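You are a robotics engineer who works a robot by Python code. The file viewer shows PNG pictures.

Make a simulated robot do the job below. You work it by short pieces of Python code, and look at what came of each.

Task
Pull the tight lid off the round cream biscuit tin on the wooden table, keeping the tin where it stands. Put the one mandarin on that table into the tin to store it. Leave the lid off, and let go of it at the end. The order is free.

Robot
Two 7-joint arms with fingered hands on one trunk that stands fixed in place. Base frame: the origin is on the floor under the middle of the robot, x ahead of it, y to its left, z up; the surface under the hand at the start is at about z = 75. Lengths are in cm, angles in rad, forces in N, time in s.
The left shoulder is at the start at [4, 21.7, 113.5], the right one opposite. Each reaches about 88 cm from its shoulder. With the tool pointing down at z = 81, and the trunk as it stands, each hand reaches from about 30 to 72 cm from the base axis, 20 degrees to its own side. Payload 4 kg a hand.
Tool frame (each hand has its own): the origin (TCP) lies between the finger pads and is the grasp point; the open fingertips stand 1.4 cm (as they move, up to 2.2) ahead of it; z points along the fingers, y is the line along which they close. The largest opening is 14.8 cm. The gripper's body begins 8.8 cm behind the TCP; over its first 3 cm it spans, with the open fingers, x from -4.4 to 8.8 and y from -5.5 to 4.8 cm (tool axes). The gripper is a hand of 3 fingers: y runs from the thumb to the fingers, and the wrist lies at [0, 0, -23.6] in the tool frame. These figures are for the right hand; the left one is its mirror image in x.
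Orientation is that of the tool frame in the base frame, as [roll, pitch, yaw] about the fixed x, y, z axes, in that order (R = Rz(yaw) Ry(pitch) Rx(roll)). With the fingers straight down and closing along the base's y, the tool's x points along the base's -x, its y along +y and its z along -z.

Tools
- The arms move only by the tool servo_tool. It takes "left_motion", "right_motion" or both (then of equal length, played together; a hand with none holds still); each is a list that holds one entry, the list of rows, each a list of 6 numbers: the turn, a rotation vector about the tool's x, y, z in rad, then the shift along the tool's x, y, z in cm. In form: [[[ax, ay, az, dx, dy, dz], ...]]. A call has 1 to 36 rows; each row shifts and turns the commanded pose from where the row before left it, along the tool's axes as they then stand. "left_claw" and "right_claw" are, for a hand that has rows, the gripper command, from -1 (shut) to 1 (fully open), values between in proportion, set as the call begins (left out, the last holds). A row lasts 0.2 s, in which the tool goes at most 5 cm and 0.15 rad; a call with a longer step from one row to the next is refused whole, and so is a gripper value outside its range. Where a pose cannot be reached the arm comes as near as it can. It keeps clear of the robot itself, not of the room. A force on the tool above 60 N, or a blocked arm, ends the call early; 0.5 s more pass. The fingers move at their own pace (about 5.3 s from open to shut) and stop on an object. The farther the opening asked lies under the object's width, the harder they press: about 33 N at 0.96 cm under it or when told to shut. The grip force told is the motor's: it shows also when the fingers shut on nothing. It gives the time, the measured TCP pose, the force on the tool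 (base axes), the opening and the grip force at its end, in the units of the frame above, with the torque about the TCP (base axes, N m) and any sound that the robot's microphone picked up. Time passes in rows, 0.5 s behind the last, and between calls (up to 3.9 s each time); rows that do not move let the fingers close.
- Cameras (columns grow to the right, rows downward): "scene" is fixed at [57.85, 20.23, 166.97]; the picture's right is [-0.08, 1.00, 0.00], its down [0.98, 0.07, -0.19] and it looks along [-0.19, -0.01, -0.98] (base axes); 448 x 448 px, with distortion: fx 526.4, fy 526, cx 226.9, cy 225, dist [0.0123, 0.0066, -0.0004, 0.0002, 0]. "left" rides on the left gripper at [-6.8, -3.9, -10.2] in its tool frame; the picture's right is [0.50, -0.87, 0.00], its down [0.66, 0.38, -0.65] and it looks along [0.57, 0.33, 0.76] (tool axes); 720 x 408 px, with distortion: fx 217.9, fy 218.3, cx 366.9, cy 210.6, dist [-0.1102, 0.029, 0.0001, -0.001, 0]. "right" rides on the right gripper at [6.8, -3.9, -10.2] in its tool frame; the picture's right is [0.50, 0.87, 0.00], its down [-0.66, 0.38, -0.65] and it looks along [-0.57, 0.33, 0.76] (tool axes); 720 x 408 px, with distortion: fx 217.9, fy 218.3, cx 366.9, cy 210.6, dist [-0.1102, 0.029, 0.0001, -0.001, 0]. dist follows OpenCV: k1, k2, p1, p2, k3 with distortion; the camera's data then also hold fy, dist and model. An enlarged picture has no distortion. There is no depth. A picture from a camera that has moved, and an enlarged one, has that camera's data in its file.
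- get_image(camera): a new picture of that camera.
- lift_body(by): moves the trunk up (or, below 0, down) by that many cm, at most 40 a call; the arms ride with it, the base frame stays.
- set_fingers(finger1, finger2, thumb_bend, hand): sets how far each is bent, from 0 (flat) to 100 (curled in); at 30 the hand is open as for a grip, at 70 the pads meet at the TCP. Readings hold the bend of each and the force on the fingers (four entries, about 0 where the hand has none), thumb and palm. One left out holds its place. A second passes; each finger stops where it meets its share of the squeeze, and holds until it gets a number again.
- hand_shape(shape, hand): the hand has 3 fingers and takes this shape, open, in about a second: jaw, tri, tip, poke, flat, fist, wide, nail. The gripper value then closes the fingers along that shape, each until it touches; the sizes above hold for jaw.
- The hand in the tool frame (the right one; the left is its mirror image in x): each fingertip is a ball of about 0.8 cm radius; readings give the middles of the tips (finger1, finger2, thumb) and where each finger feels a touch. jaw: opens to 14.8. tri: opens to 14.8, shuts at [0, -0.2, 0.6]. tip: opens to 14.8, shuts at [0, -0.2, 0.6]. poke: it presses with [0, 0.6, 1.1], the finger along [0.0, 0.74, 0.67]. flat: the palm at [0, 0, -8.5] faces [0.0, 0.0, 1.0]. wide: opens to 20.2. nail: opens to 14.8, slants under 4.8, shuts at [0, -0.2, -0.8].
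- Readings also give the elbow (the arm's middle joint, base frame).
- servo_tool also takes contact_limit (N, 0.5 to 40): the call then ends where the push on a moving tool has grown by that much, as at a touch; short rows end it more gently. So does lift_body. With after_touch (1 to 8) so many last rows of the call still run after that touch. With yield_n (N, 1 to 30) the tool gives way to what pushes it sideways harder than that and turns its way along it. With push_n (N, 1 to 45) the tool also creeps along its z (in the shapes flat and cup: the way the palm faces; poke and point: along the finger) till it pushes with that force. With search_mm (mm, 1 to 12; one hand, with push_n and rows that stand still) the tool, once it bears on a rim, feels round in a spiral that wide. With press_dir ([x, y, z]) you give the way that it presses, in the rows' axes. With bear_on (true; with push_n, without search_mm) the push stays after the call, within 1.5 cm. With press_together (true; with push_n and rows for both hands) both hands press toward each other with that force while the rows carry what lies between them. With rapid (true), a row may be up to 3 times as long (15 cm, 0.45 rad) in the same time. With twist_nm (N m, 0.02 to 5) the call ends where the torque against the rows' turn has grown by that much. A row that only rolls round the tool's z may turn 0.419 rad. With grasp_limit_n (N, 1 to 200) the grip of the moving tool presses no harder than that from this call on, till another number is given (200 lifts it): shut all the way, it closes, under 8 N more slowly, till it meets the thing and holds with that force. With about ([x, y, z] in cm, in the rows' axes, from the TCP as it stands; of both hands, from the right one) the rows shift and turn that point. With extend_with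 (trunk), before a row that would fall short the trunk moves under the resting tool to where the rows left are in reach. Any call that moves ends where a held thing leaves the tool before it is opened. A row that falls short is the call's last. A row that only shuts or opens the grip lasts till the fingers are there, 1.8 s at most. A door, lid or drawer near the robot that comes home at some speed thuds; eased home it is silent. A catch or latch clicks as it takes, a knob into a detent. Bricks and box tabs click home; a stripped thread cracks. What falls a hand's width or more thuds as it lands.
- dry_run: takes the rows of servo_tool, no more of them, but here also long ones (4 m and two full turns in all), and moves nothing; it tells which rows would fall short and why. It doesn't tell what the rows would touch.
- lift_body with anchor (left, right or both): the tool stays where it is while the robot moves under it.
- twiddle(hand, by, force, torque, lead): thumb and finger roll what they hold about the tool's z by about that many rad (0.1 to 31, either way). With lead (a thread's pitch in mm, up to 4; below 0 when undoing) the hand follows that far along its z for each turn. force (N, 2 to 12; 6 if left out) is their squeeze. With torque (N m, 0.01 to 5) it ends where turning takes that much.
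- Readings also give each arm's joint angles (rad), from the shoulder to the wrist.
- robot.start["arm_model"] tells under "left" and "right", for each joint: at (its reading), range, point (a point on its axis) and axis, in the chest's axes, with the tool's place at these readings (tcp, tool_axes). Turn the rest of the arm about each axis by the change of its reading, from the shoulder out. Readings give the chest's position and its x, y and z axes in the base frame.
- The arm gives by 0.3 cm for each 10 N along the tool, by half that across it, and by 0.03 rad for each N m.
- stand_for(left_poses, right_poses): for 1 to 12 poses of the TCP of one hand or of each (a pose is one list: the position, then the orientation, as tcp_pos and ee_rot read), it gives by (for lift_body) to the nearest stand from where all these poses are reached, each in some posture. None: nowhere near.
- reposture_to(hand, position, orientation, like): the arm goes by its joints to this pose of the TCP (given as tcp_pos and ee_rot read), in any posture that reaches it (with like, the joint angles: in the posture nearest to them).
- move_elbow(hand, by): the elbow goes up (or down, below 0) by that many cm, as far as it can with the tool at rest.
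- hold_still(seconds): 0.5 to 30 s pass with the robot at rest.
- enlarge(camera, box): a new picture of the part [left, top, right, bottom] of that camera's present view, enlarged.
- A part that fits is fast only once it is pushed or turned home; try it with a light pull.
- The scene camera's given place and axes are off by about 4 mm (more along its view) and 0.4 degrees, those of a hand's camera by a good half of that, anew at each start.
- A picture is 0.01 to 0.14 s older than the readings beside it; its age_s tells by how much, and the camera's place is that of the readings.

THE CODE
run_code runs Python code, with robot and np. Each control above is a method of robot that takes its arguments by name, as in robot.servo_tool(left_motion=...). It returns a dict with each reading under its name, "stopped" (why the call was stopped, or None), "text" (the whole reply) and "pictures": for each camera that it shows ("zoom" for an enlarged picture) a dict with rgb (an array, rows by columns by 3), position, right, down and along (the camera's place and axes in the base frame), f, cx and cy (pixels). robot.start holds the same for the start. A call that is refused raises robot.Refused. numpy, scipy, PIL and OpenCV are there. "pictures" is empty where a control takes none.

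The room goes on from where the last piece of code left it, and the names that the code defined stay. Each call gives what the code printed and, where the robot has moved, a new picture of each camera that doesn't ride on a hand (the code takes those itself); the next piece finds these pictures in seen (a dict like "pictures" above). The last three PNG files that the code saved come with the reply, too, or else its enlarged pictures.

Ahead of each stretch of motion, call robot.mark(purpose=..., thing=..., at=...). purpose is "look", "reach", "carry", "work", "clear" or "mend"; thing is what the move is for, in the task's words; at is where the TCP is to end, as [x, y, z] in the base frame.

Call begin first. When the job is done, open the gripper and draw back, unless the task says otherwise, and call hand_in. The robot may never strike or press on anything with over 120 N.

Request:
begin()

```text
The code runs in /workdir/runs/start0.
time: 0.0
left_tcp_pos: [48.66, 39.41, 106.54]
left_ee_rot: [-3.139, -0.001, -3.141]
left_wrist_force: [0.2, 0.7, -0.4]
left_wrist_torque: [0.0, -0.03, -0.06]
left_gripper_width: 14.77
left_gripper_force: 0.1
left_shape: jaw
left_bend: [30.0, 30.0, 30.0]
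left_finger forces: [0.0, 0.0, 0.1, 0.0, 0.1, 0.0]
left_fingertips: [[-7.11, 4.16, 0.65], [7.09, 4.12, 0.58], [-0.01, -8.17, 0.65]]
left_joint angles: [1.988, 1.011, -1.649, 1.557, -2.218, 2.339, -1.871]
left_elbow: [24.11, 50.99, 122.18]
right_tcp_pos: [45.24, 0.63, 111.54]
right_ee_rot: [3.142, -0.002, 3.14]
right_wrist_force: [0.8, 0.8, 0.2]
right_wrist_torque: [-0.01, -0.02, 0.01]
right_gripper_width: 14.82
right_gripper_force: 0.1
right_shape: jaw
right_bend: [30.0, 30.0, 30.0]
right_finger forces: [0.0, 0.0, 0.0, 0.1, 0.0, 0.0]
right_fingertips: [[7.16, 4.1, 0.59], [-7.12, 4.11, 0.63], [0.03, -8.18, 0.59]]
right_joint angles: [1.99, 0.192, -1.463, 1.518, -1.944, 2.204, 2.183]
right_elbow: [37.37, -26.01, 128.61]
trunk travel left (down, up): [-30.6, 20.0]
chest position: [0.64, 0.27, 113.48]
chest axes: [[1.0, 0.0, -0.0045], [0.0, 1.0, -0.0017], [0.0045, 0.0017, 1.0]]
at 0 s; pictures: scene
```

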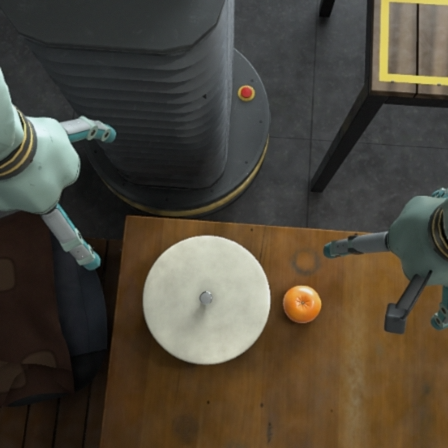

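```python
from PIL import Image
import json
def save(p,name,scale=1):
    im=Image.fromarray(np.asarray(p['rgb']).astype(np.uint8))
    if scale!=1: im=im.resize((int(im.width*scale),int(im.height*scale)),Image.LANCZOS)
    im.save(name)
print(robot.start.keys())
P={}
for c in ['scene','left','right']:
    r=robot.get_image(camera=c); P[c]=r['pictures'][c]
    print(c,{k:v for k,v in P[c].items() if k!='rgb'})
    save(P[c],c+'0.png',2)
print(robot.start['arm_model'])
```

```text
dict_keys(['stopped', 'text', 'time', 'left_tcp_pos', 'left_ee_rot', 'left_wrist_force', 'left_wrist_torque', 'left_gripper_width', 'left_gripper_force', 'left_shape', 'left_bend', 'left_finger forces', 'left_fingertips', 'left_joint angles', 'left_elbow', 'right_tcp_pos', 'right_ee_rot', 'right_wrist_force', 'right_wrist_torque', 'right_gripper_width', 'right_gripper_force', 'right_shape', 'right_bend', 'right_finger forces', 'right_fingertips', 'right_joint angles', 'right_elbow', 'trunk travel left (down, up)', 'chest position', 'chest axes', 'pictures', 'arm_model'])
scene {'position': array([ 57.85,  20.23, 166.97]), 'right': array([-0.0755,  0.9971,  0.    ]), 'down': array([ 0.9783,  0.074 , -0.1937]), 'along': array([-0.1932, -0.0146, -0.9811]), 'f': 526.4, 'cx': 226.9, 'cy': 225.0, 'fy': 526.0, 'dist': array([ 0.0123,  0.0066, -0.0004,  0.0002,  0.    ]), 'model': 'radial', 'age_s': 0.093}
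left {'position': array([ 55.44,  35.53, 116.72]), 'right': array([-0.4997, -0.8662,  0.0018]), 'down': array([-0.6544,  0.3789,  0.6544]), 'along': array([-0.5675,  0.3258, -0.7562]), 'f': 217.9, 'cx': 366.9, 'cy': 210.6, 'fy': 218.3, 'dist': array([-1.102e-01,  2.900e-02,  1.000e-04, -1.000e-03,  0.000e+00]), 'model': 'radial', 'age_s': 0.032}
right {'position': array([ 38.41,  -3.12, 121.6 ]), 'right': array([-4.990e-01,  8.666e-01,  6.000e-04]), 'down': array([0.6567, 0.3776, 0.6528]), 'along': array([ 0.5655,  0.3261, -0.7576]), 'f': 217.9, 'cx': 366.9, 'cy': 210.6, 'fy': 218.3, 'dist': array([-1.102e-01,  2.900e-02,  1.000e-04, -1.000e-03,  0.000e+00]), 'model': 'radial', 'age_s': 0.037}
{'left': {'at': [1.98845, 1.00985, -1.64934, 1.55614, -2.21849, 2.33926, -1.87012], 'range': [[-1.15192, 2.96706], [-0.40143, 2.56563], [-2.56563, 2.56563], [0.03491, 2.51327], [-2.86234, 2.86234], [-2.86234, 2.86234], [-3.00197, 3.00197]], 'point': [[3.49, 14.45, 0.12], [3.49, 21.47, 0.13], [8.81, 30.74, 2.54], [23.63, 50.78, 8.97], [32.24, 48.74, 12.07], [47.53, 38.95, 17.3], [47.57, 38.96, 11.8]], 'axis': [[0.0, -1.0, -0.0017], [-0.4097, -0.0015, 0.9122], [-0.4853, -0.8464, -0.2194], [0.3478, 0.0433, -0.9366], [-0.8092, 0.5184, -0.2765], [-0.2594, 0.8264, 0.4998], [-0.0081, -0.002, 1.0]], 'slides': [False, False, False, False, False, False, False], 'tcp': [47.72, 39.0, -6.27], 'tool_axes': [[-1.0, 0.0, -0.0081], [0.0, 1.0, 0.002], [0.0081, 0.002, -1.0]]}, 'right': {'at': [1.98933, 0.19181, -1.46276, 1.51896, -1.94482, 2.20487, 2.18306], 'range': [[-1.15192, 2.96706], [-0.40143, 2.56563], [-2.56563, 2.56563], [0.03491, 2.51327], [-2.86234, 2.86234], [-2.86234, 2.86234], [-3.00197, 3.00197]], 'point': [[3.49, -14.83, 0.07], [3.49, -21.85, 0.06], [13.3, -23.94, 4.47], [36.57, -25.9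, 15.3], [40.79, -18.05, 18.25], [44.09, 0.17, 21.99], [44.13, 0.18, 16.49]], 'axis': [[0.0, -1.0, -0.0017], [0.4105, 0.0015, -0.9119], [0.8951, -0.1912, 0.4027], [-0.4268, -0.1073, 0.8979], [0.1747, 0.9644, 0.1983], [-0.4928, 0.711, -0.5016], [0.0073, 0.0031, -1.0]], 'slides': [False, False, False, False, False, False, False], 'tcp': [44.26, 0.24, -1.57], 'tool_axes': [[-1.0, 0.0016, -0.0073], [0.0016, 1.0, 0.0031], [0.0073, 0.0031, -1.0]]}}
at 6 s; pictures: scene0.png, left0.png, right0.png
```

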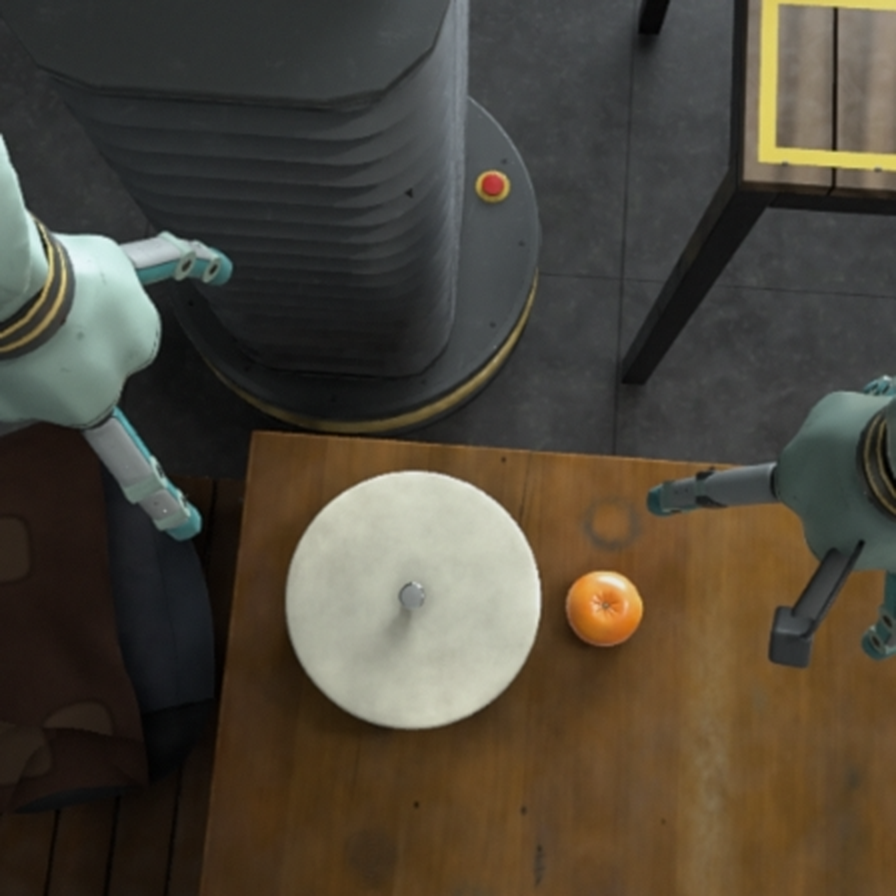

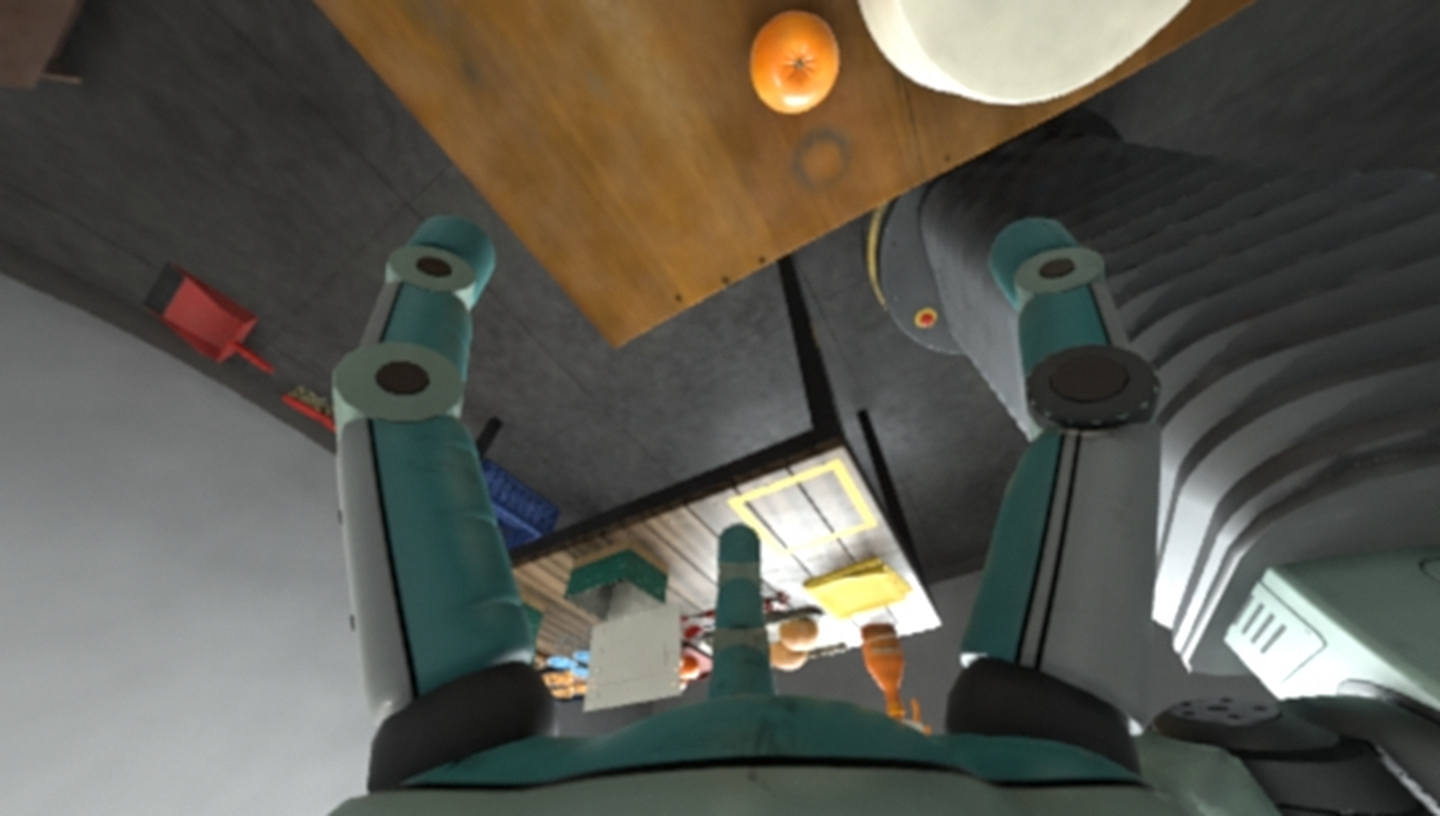

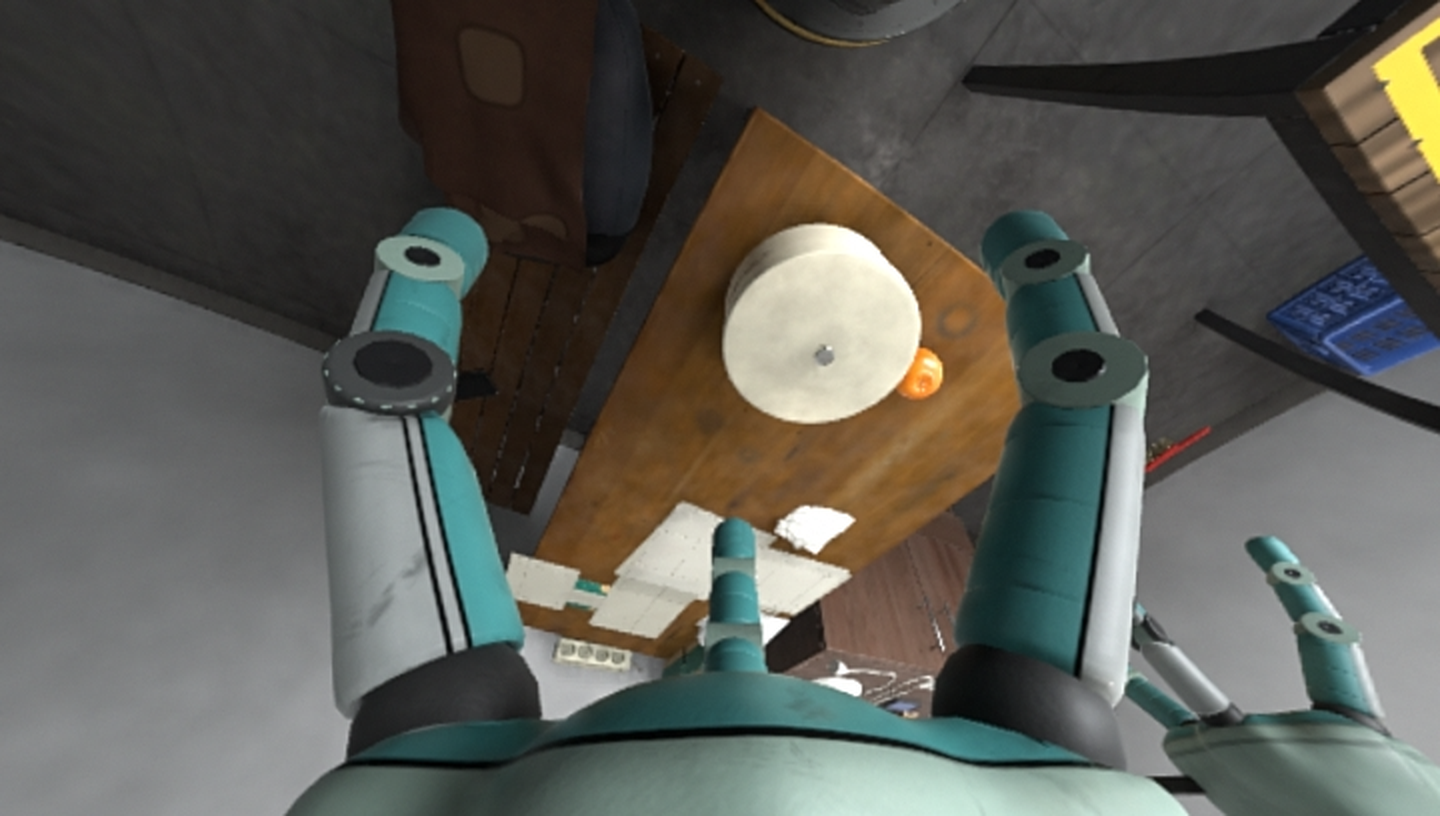

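```python
Z={}
for n,c,b in [('s','scene',[130,215,330,415]),('r','right',[350,100,480,230]),('l','left',[360,0,620,100])]:
    r=robot.enlarge(camera=c,box=b); Z[n]=r['pictures']['zoom']
    print(n,Z[n]['rgb'].shape,{k:v for k,v in Z[n].items() if k!='rgb'})
    save(Z[n],'z'+n+'.png',2 if Z[n]['rgb'].shape[0]<600 else 1)
```

```text
s (448, 448, 3) {'position': array([ 57.85,  20.23, 166.97]), 'right': array([-0.0755,  0.9971,  0.    ]), 'down': array([ 0.9783,  0.074 , -0.1937]), 'along': array([-0.1932, -0.0146, -0.9811]), 'f': 1179.4, 'cx': 217.0, 'cy': 22.4, 'age_s': 0.074}
r (411, 720, 3) {'position': array([ 38.41,  -3.12, 121.6 ]), 'right': array([-4.990e-01,  8.666e-01,  6.000e-04]), 'down': array([0.6567, 0.3776, 0.6528]), 'along': array([ 0.5655,  0.3261, -0.7576]), 'f': 654.8, 'cx': 205.7, 'cy': 351.3, 'age_s': 0.049}
l (411, 720, 3) {'position': array([ 55.45,  35.53, 116.72]), 'right': array([-0.4997, -0.8662,  0.0018]), 'down': array([-0.6544,  0.3789,  0.6544]), 'along': array([-0.5675,  0.3258, -0.7562]), 'f': 538.7, 'cx': 18.0, 'cy': 635.8, 'age_s': 0.036}
at 13 s; pictures: zs.png, zr.png, zl.png
```

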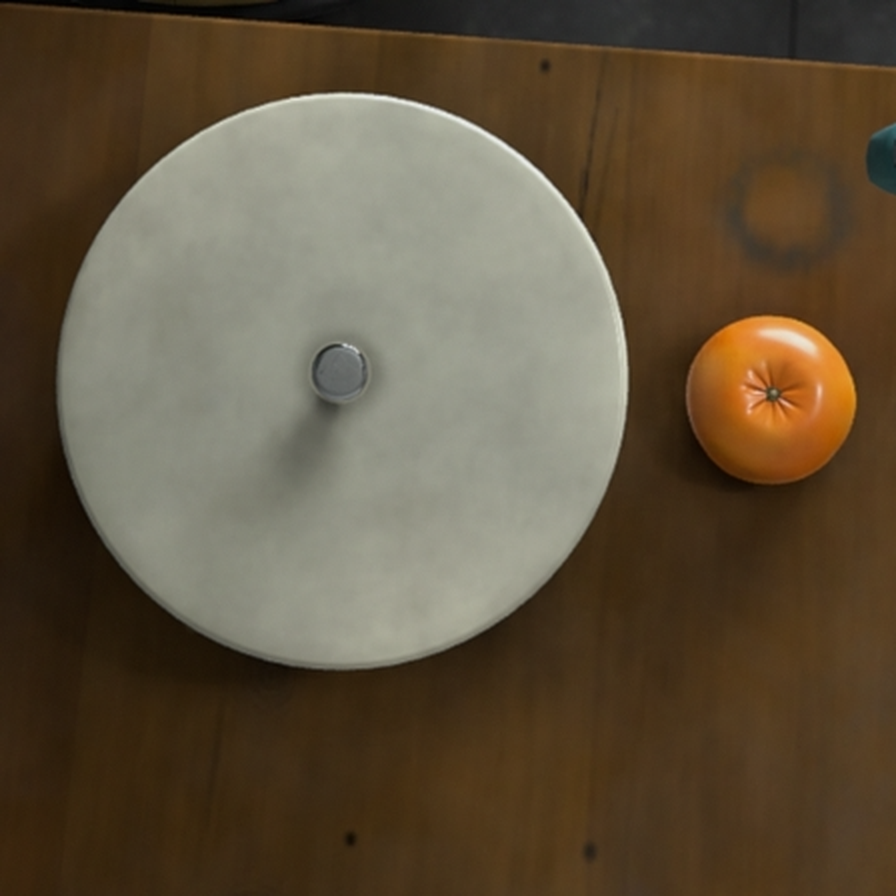

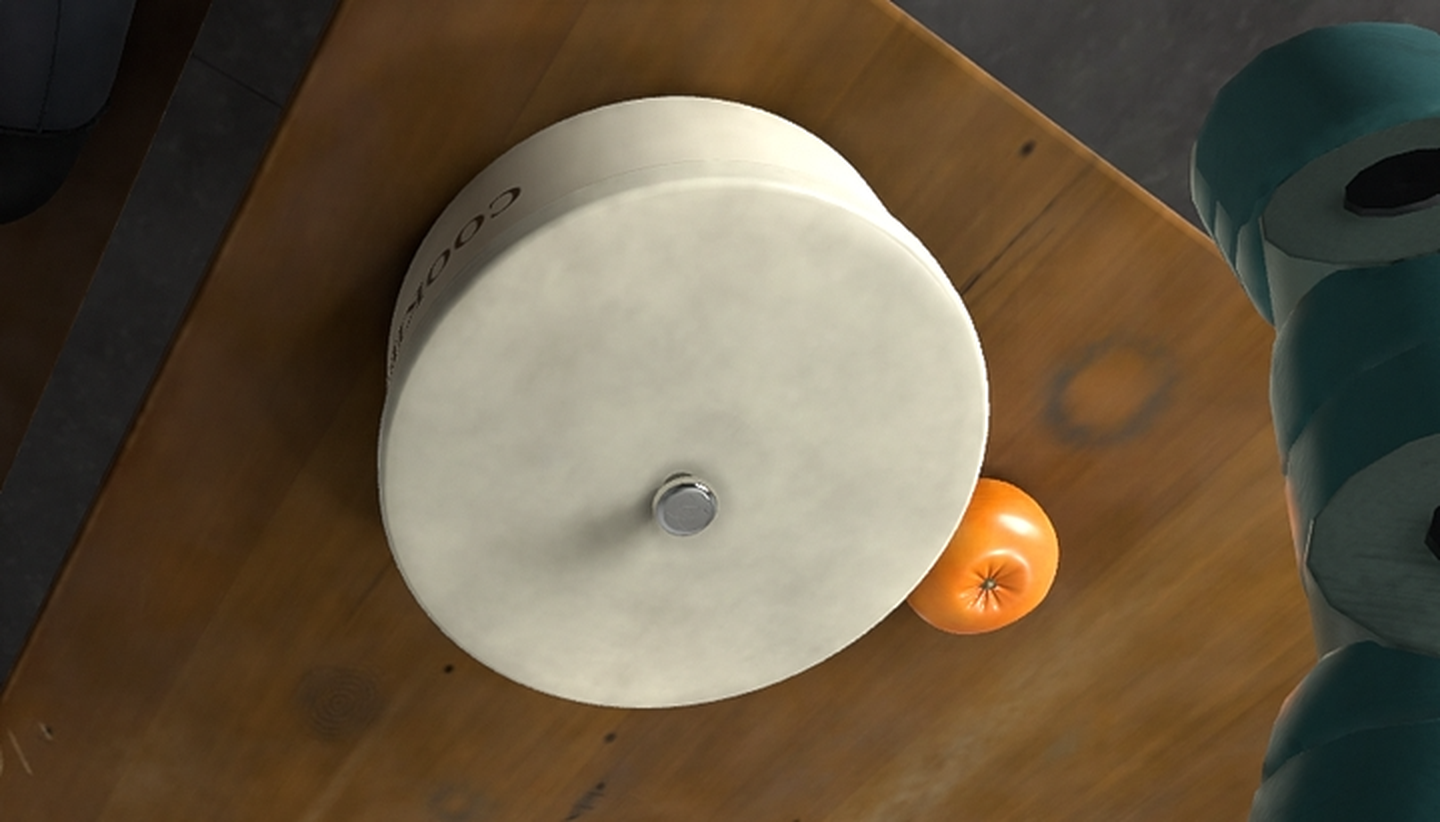

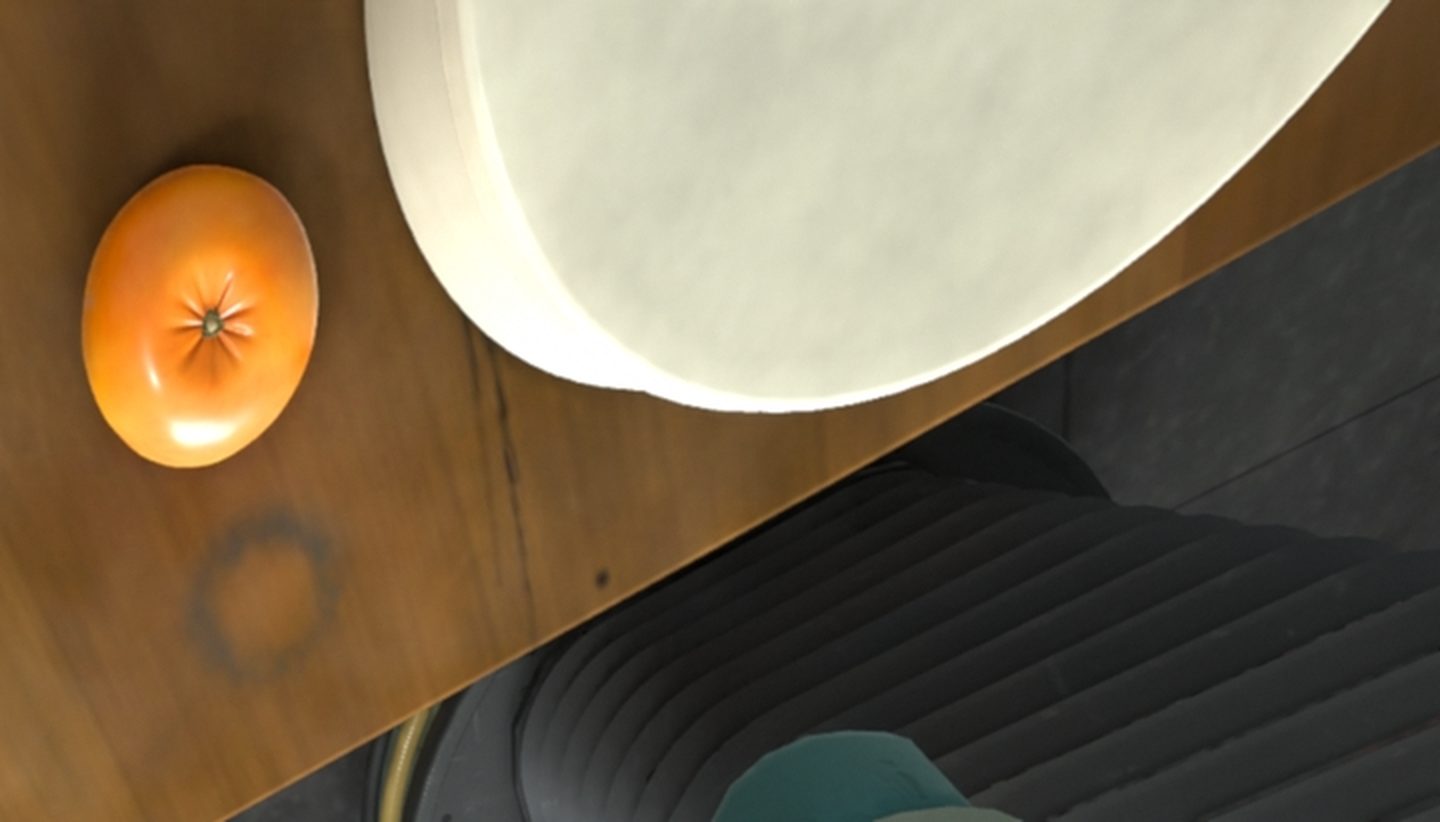

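```python
import cv2
from scipy.spatial.transform import Rotation as Rot
from scipy.optimize import least_squares
def ray(p,u,v):
    if 'dist' in p and p.get('dist') is not None:
        K=np.array([[p['f'],0,p['cx']],[0,p.get('fy',p['f']),p['cy']],[0,0,1]])
        x,y=cv2.undistortPointsIter(np.array([[[u,v]]],float),K,np.array(p['dist']),None,None,(3,100,1e-9))[0,0]
    else:
        x=(u-p['cx'])/p['f'];y=(v-p['cy'])/p['f']
    d=x*np.array(p['right'])+y*np.array(p['down'])+np.array(p['along'])
    return np.array(p['position'],float),d/np.linalg.norm(d)
def tri(*rs):
    A=np.zeros((3,3));b=np.zeros(3)
    for o,d in rs:
        M=np.eye(3)-np.outer(d,d);A+=M;b+=M@o
    X=np.linalg.solve(A,b)
    return X.round(2),[round(float(np.linalg.norm(np.cross(X-o,d))),2) for o,d in rs]
def onz(p,u,v,z):
    o,d=ray(p,u,v);return o+d*(z-o[2])/d[2]
def proj(p,X):
    X=np.atleast_2d(X)-np.array(p['position'])
    c=np.stack([X@np.array(p['right']),X@np.array(p['down']),X@np.array(p['along'])],1)
    if p.get('dist') is not None:
        K=np.array([[p['f'],0,p['cx']],[0,p.get('fy',p['f']),p['cy']],[0,0,1]])
        return cv2.projectPoints(c,np.zeros(3),np.zeros(3),K,np.array(p['dist']))[0][:,0]
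    return np.stack([c[:,0]/c[:,2]*p['f']+p['cx'],c[:,1]/c[:,2]*p['f']+p['cy']],1)
def r2(n,u,v): return ray(Z[n],(u+.5)/2-.5,(v+.5)/2-.5)
print('knob',tri(r2('s',339,371),r2('r',687,510)))
print('stem',tri(r2('s',773,395),r2('r',989,585),r2('l',211,323)))
print('dot',tri(r2('s',545,66),r2('r',1027,149),r2('l',602,578)))
print('dot2',tri(r2('s',350,839),r2('r',449,668)))
print('dot3',tri(r2('s',590,851),r2('r',610,737)))
print('ring',tri(r2('s',790,208),r2('r',1110,391),r2('l',264,595)))
r=robot.enlarge(camera='right',box=[398,162,428,192]); Z['rk']=r['pictures']['zoom'];save(Z['rk'],'zrk.png',2)
r=robot.enlarge(camera='scene',box=[176,268,236,328]); Z['sk']=r['pictures']['zoom'];save(Z['sk'],'zsk.png',2)
r=robot.enlarge(camera='right',box=[240,180,540,350]); Z['rt']=r['pictures']['zoom'];save(Z['rt'],'zrt.png',2)
```

```text
knob (array([53.65, 16.38, 85.23]), [0.34, 0.34])
stem (array([53.12, 31.76, 79.66]), [0.64, 0.2, 0.48])
dot (array([40.74, 22.76, 75.32]), [0.67, 0.2, 0.5])
dot2 (array([70.31, 17.69, 74.87]), [0.39, 0.39])
dot3 (array([70.12, 26.66, 74.83]), [0.42, 0.42])
ring (array([45.67, 32.61, 75.13]), [0.77, 0.16, 0.65])
at 19 s; pictures: zrk.png, zsk.png, zrt.png
```

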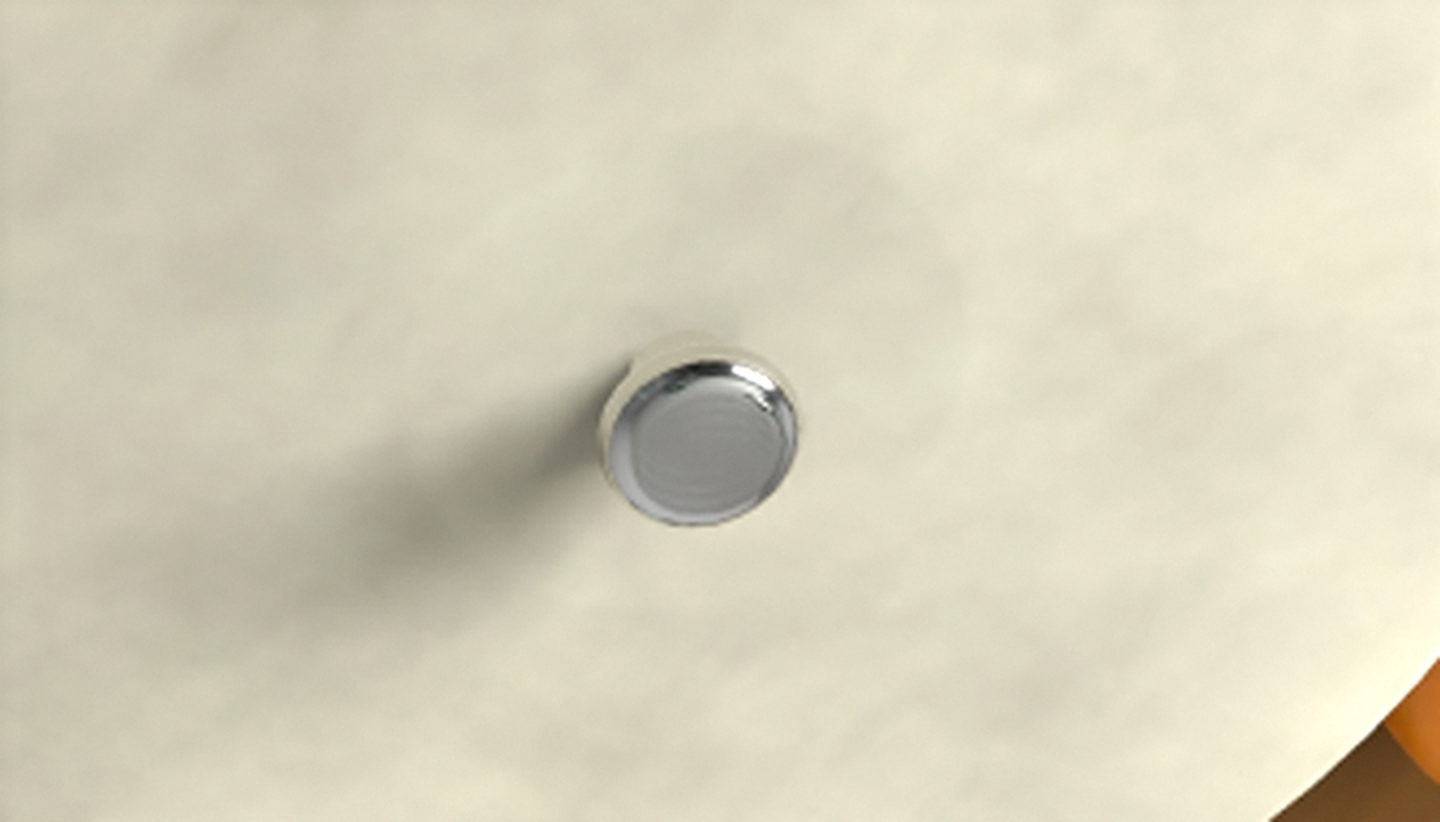

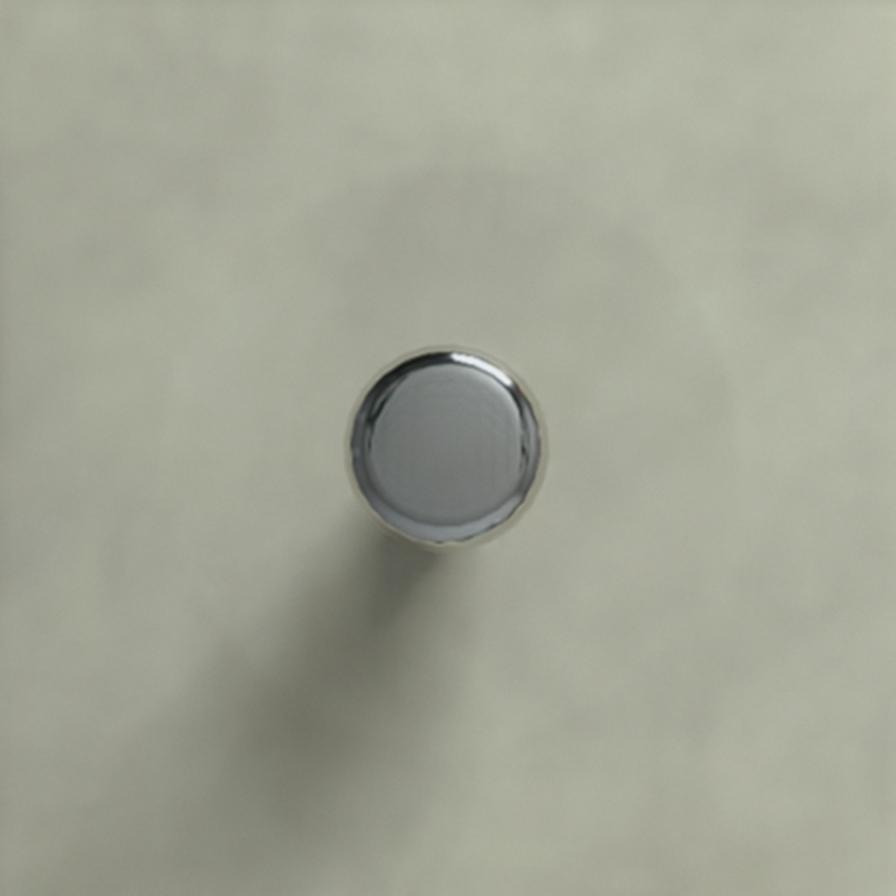

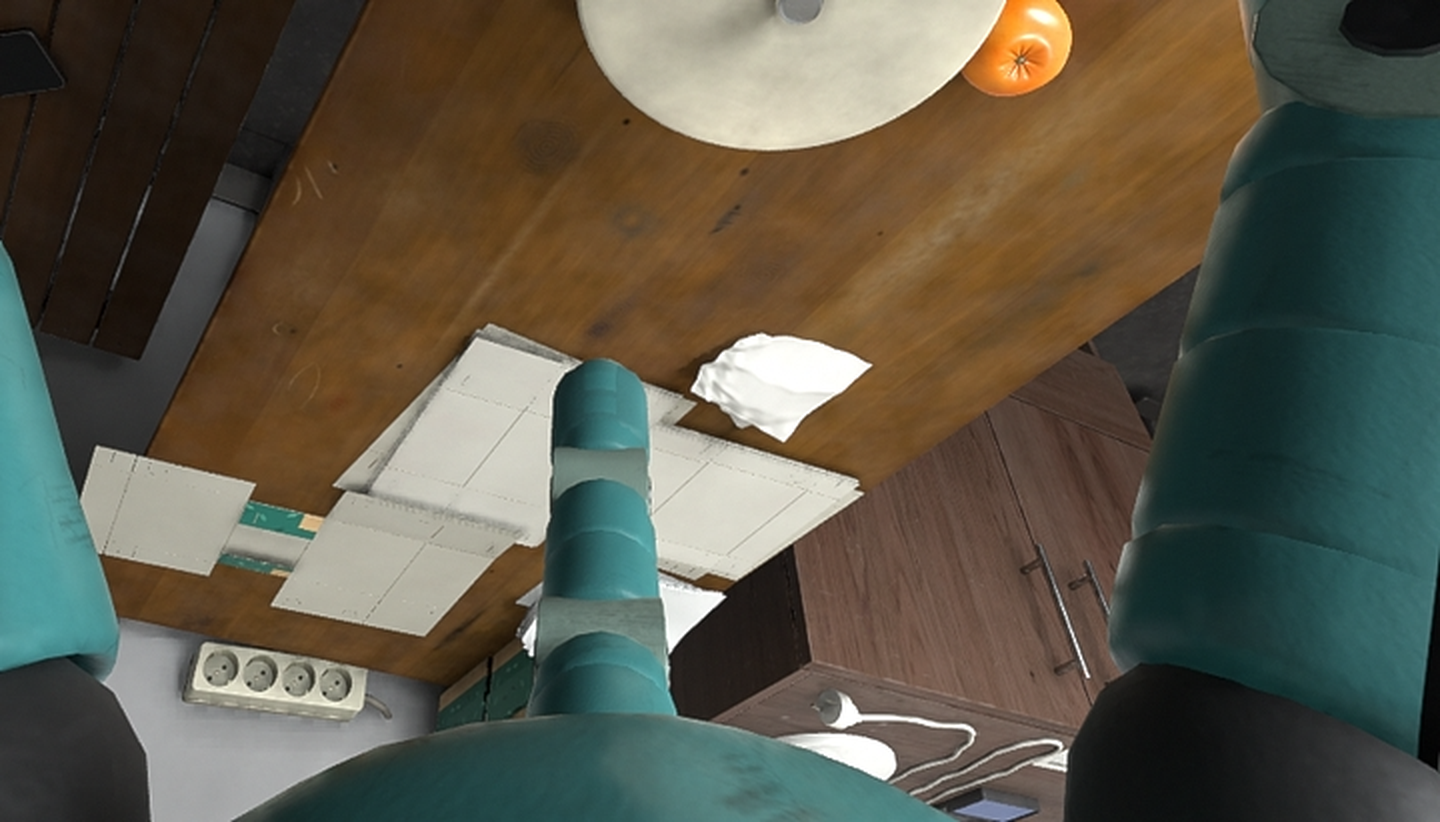

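```python
obs={'knob':{'s':(339,371),'r':(687,510)},'stem':{'s':(773,395),'r':(989,585),'l':(211,323)},'dot':{'s':(545,66),'r':(1027,149),'l':(602,578)},
'dot2':{'s':(350,839),'r':(449,668)},'dot3':{'s':(590,851),'r':(610,737)},'ring':{'s':(790,208),'r':(1110,391),'l':(264,595)}}
def adj(p,x):
    q=dict(p);R=Rot.from_rotvec(x[:3]).as_matrix()
    for k in['right','down','along']:q[k]=R@np.array(p[k])
    q['position']=np.array(p['position'])+x[3:6];return q
names=list(obs);cams=['s','r','l']
X0=np.array([tri(*[r2(c,*uv) for c,uv in obs[n].items()])[0] for n in names])
def res(x):
    out=[];C={c:adj(Z[c],x[6*i:6*i+6]) for i,c in enumerate(cams)};X=x[18:].reshape(-1,3)
    for i,n in enumerate(names):
        for c,uv in obs[n].items():
            out+=list((proj(C[c],X[i])[0]-((np.array(uv)+.5)/2-.5))/(2 if n=='ring' else .7))
    for i,c in enumerate(cams):
        s=1 if c=='s' else .55
        out+=list(x[6*i:6*i+3]/(0.006*s))+list(x[6*i+3:6*i+6]/(0.4*s))
    zt=X[2:,2];out+=list((zt-zt.mean())/0.03)+[(zt.mean()-75)/0.5]
    return np.array(out)
s=least_squares(res,np.r_[np.zeros(18),X0.ravel()]);print(s.cost,s.x[:18].reshape(3,6).round(4));print(dict(zip(names,s.x[18:].reshape(-1,3).round(2).tolist())))
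corr={c:s.x[6*i:6*i+6] for i,c in enumerate(cams)}
C={c:adj(Z[c],corr[c]) for c in cams}
def o2(c,u,v,z): return onz(C[c],(u+.5)/2-.5,(v+.5)/2-.5,z)
def circ(p):
    p=np.array(p)[:,:2];A=np.c_[2*p,np.ones(len(p))];x=np.linalg.lstsq(A,(p**2).sum(1),rcond=None)[0];r=np.sqrt(x[2]+x[0]**2+x[1]**2)
    return x[:2].round(2),round(r,2),np.std(np.linalg.norm(p-x[:2],axis=1)).round(3)
top={'s':[(343,92),(628,381),(343,670),(57,381),(140,180),(546,180)],'r':[(989,400),(650,708),(382,500),(908,598),(981,478),(800,673),(500,677),(420,600)],'l':[(770,412),(1000,350),(1200,204),(1390,2),(900,391)]}
for z in [81,82,82.5,83,83.5,84]:
    print(z,[ (c,circ([o2(c,*uv,z) for uv in top[c]])) for c in top])
bot={'r':[(680,96),(780,117),(850,167),(560,123),(480,175),(420,247),(395,312)],'l':[(364,20),(373,100),(398,205),(450,297),(530,364),(620,389)]}
zt=s.x[18:].reshape(-1,3)[2:,2].mean()
print('bot',[(c,circ([o2(c,*uv,zt) for uv in bot[c]])) for c in bot], circ([o2(c,*uv,zt) for c in bot for uv in bot[c]]))
PS=adj(P['scene'],corr['s']);PL=adj(P['left'],corr['l']);PR=adj(P['right'],corr['r'])
print('table corners',onz(PS,126,216,zt),onz(PS,99,447,zt),onz(PL,308,174,zt),onz(PL,157,0,zt),onz(PR,378,54,zt))
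q=adj(Z['rt'],corr['r'])
for uv in [(490,324),(695,403),(692,385),(760,334),(872,366),(1198,268),(860,480)]: print(uv,onz(q,uv[0]/2,uv[1]/2,zt).round(1))
print('mand',circ([o2('s',*uv,77.6) for uv in [(686,398),(856,400),(771,316),(771,484)]]))
```

```text
2.96051176169457 [[-0.0058 -0.0047 -0.002   0.1287 -0.2154 -0.1402]
 [-0.0004 -0.0009  0.      0.0608 -0.0751  0.0263]
 [ 0.0016  0.0009 -0.0003 -0.0997  0.1403 -0.0084]]
{'knob': [53.91, 15.94, 85.49], 'stem': [53.31, 31.59, 79.48], 'dot': [40.9, 22.57, 75.13], 'dot2': [70.57, 17.23, 75.13], 'dot3': [70.35, 26.14, 75.13], 'ring': [45.88, 32.38, 75.13]}
81 [('s', (array([53.82, 15.84]), np.float64(10.31), np.float64(0.031))), ('r', (array([55.08, 17.41]), np.float64(10.68), np.float64(0.064))), ('l', (array([53.93, 14.3 ]), np.float64(10.93), np.float64(0.02)))]
82 [('s', (array([53.86, 15.88]), np.float64(10.19), np.float64(0.03))), ('r', (array([54.68, 16.91]), np.float64(10.41), np.float64(0.062))), ('l', (array([53.97, 14.9 ]), np.float64(10.63), np.float64(0.02)))]
82.5 [('s', (array([53.89, 15.91]), np.float64(10.13), np.float64(0.03))), ('r', (array([54.47, 16.65]), np.float64(10.28), np.float64(0.061))), ('l', (array([53.99, 15.2 ]), np.float64(10.47), np.float64(0.019)))]
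83 [('s', (array([53.91, 15.93]), np.float64(10.07), np.float64(0.03))), ('r', (array([54.27, 16.4 ]), np.float64(10.15), np.float64(0.061))), ('l', (array([54.01, 15.5 ]), np.float64(10.32), np.float64(0.019)))]
83.5 [('s', (array([53.94, 15.96]), np.float64(10.01), np.float64(0.03))), ('r', (array([54.06, 16.14]), np.float64(10.02), np.float64(0.06))), ('l', (array([54.03, 15.8 ]), np.float64(10.17), np.float64(0.019)))]
84 [('s', (array([53.96, 15.98]), np.float64(9.95), np.float64(0.03))), ('r', (array([53.86, 15.89]), np.float64(9.89), np.float64(0.059))), ('l', (array([54.05, 16.1 ]), np.float64(10.01), np.float64(0.018)))]
bot [('r', (array([54.04, 16.05]), np.float64(9.81), np.float64(0.025))), ('l', (array([53.91, 15.89]), np.float64(9.81), np.float64(0.017)))] (array([53.95, 15.99]), np.float64(9.73), np.float64(0.037))
table corners [40.03299868  0.10886093 75.12665916] [ 7.88618500e+01 -2.61937782e-02  7.51266592e+01] [39.9460878  59.64884091 75.12665916] [74.29930654 59.79550687 75.12665916] [4.00015056e+01 8.60349921e-03 7.51266592e+01]
(490, 324) [93.  18.6 75.1]
(695, 403) [93.9 37.9 75.1]
(692, 385) [91.9 36.3 75.1]
(760, 334) [83.7 37.2 75.1]
(872, 366) [82.5 47.4 75.1]
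(1198, 268) [61.8 60.1 75.1]
(860, 480) [96.4 57.8 75.1]
mand (array([53.38, 31.75]), np.float64(3.14), np.float64(0.032))
at 19 s; pictures: none, as the robot has not moved
```

```python
r=robot.enlarge(camera='scene',box=[0,200,220,420]); Z['sb']=r['pictures']['zoom'];save(Z['sb'],'a.png',2)
r=robot.enlarge(camera='right',box=[170,0,400,160]); Z['rb']=r['pictures']['zoom'];save(Z['rb'],'b.png',2)
r=robot.enlarge(camera='right',box=[355,105,475,173]); Z['rs']=r['pictures']['zoom']
a=Z['rs']['rgb'].astype(float);a=np.clip((a-110)*2,0,255);save({'rgb':a},'c.png',2)
def Rhold(head,pitch,bis=210):
    h=np.radians(head);p=np.radians(pitch)
    z=np.array([np.cos(h)*np.cos(p),np.sin(h)*np.cos(p),np.sin(p)])
    dn=np.array([np.cos(h)*np.sin(p),np.sin(h)*np.sin(p),-np.cos(p)])
    e=np.cross(z,dn);b=np.radians(bis)
    x=np.cos(b)*dn-np.sin(b)*e;y=np.sin(b)*dn+np.cos(b)*e
    return Rot.from_matrix(np.c_[x,y,z])
S=robot.start
def pose(S,h): return np.array(S[h+'_tcp_pos'],float),Rot.from_euler('xyz',S[h+'_ee_rot'])
def row(p0,R0,p1,R1): return list((R0.inv()*R1).as_rotvec())+list(R0.inv().apply(p1-p0))
TIN=np.array([53.95,15.98])
p0,R0=pose(S,'right')
for bis in [210,90]:
  for head in [30,50,70,90]:
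    R=Rhold(head,15,bis);b=np.radians(bis)
    mid=np.r_[TIN-4.7*np.array([np.cos(np.radians(head)),np.sin(np.radians(head))]),79.5]
    p=mid-R.apply([5.45*np.cos(b),5.45*np.sin(b),-1.2])
    d=robot.dry_run(right_motion=[[row(p0,R0,p,R)]])
    print(bis,head,p.round(1),round((R0.inv()*R).magnitude(),2),d['text'])
```

```text
210 30 [49.7 13.5 85.1] 2.52 right hand would fall short: row 1 (row 1: the arm would meet the robot's body; short by 0.5 cm and 0.035 rad; another posture of the arm reaches the last pose; with extend_with the robot looks for a place from which the rows are in reach)
right fingertips at the last pose, as now bent (base frame): [[48.2, 12.6, 93.1], [54.6, 8.1, 81.3], [47.5, 20.4, 81.3]]
210 50 [50.8 12.2 85.1] 2.34 right hand would fall short: row 1 (row 1: the arm would meet the robot's body; short by 0.9 cm and 0.07 rad; another posture of the arm reaches the last pose; with extend_with the robot looks for a place from which the rows are in reach)
right fingertips at the last pose, as now bent (base frame): [[49.7, 10.9, 93.1], [57.2, 8.8, 81.3], [46.3, 17.9, 81.3]]
210 70 [52.3 11.3 85.1] 2.17 every row is in reach
right fingertips at the last pose, as now bent (base frame): [[51.6, 9.8, 93.1], [59.4, 10.3, 81.3], [46.1, 15.2, 81.3]]
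210 90 [54.  11.  85.1] 2.03 every row is in reach
right fingertips at the last pose, as now bent (base frame): [[53.9, 9.4, 93.2], [61.0, 12.6, 81.3], [46.8, 12.6, 81.3]]
90 30 [49.7 13.5 85.1] 2.53 right hand would fall short: row 1 (row 1: the arm would meet the robot's body; short by 12.8 cm and 1.1 rad; another posture of the arm reaches the last pose; with extend_with the robot looks for a place from which the rows are in reach)
right fingertips at the last pose, as now bent (base frame): [[54.6, 8.1, 81.3], [47.5, 20.4, 81.3], [48.2, 12.6, 93.1]]
90 50 [50.8 12.2 85.1] 2.72 right hand would fall short: row 1 (row 1: joint 5, 7 at its end (1 is at the shoulder); short by 14.1 cm and 1.309 rad; another posture of the arm reaches the last pose; with extend_with the robot looks for a place from which the rows are in reach)
right fingertips at the last pose, as now bent (base frame): [[57.2, 8.8, 81.3], [46.3, 17.9, 81.3], [49.7, 10.9, 93.1]]
90 70 [52.3 11.3 85.1] 2.93 right hand would fall short: row 1 (row 1: joint 5, 7 at its end (1 is at the shoulder); short by 16.3 cm and 1.623 rad; another posture of the arm reaches the last pose; with extend_with the robot looks for a place from which the rows are in reach)
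right fingertips at the last pose, as now bent (base frame): [[59.4, 10.3, 81.3], [46.1, 15.2, 81.3], [51.6, 9.8, 93.1]]
90 90 [54.  11.  85.1] 3.14 right hand would fall short: row 1 (row 1: joint 6 at its end (1 is at the shoulder); short by 18.5 cm and 1.955 rad; another posture of the arm reaches the last pose; with extend_with the robot looks for a place from which the rows are in reach)
right fingertips at the last pose, as now bent (base frame): [[61.0, 12.6, 81.3], [46.8, 12.6, 81.3], [53.9, 9.4, 93.2]]
at 29 s; pictures: scene, a.png, b.png, c.png
```

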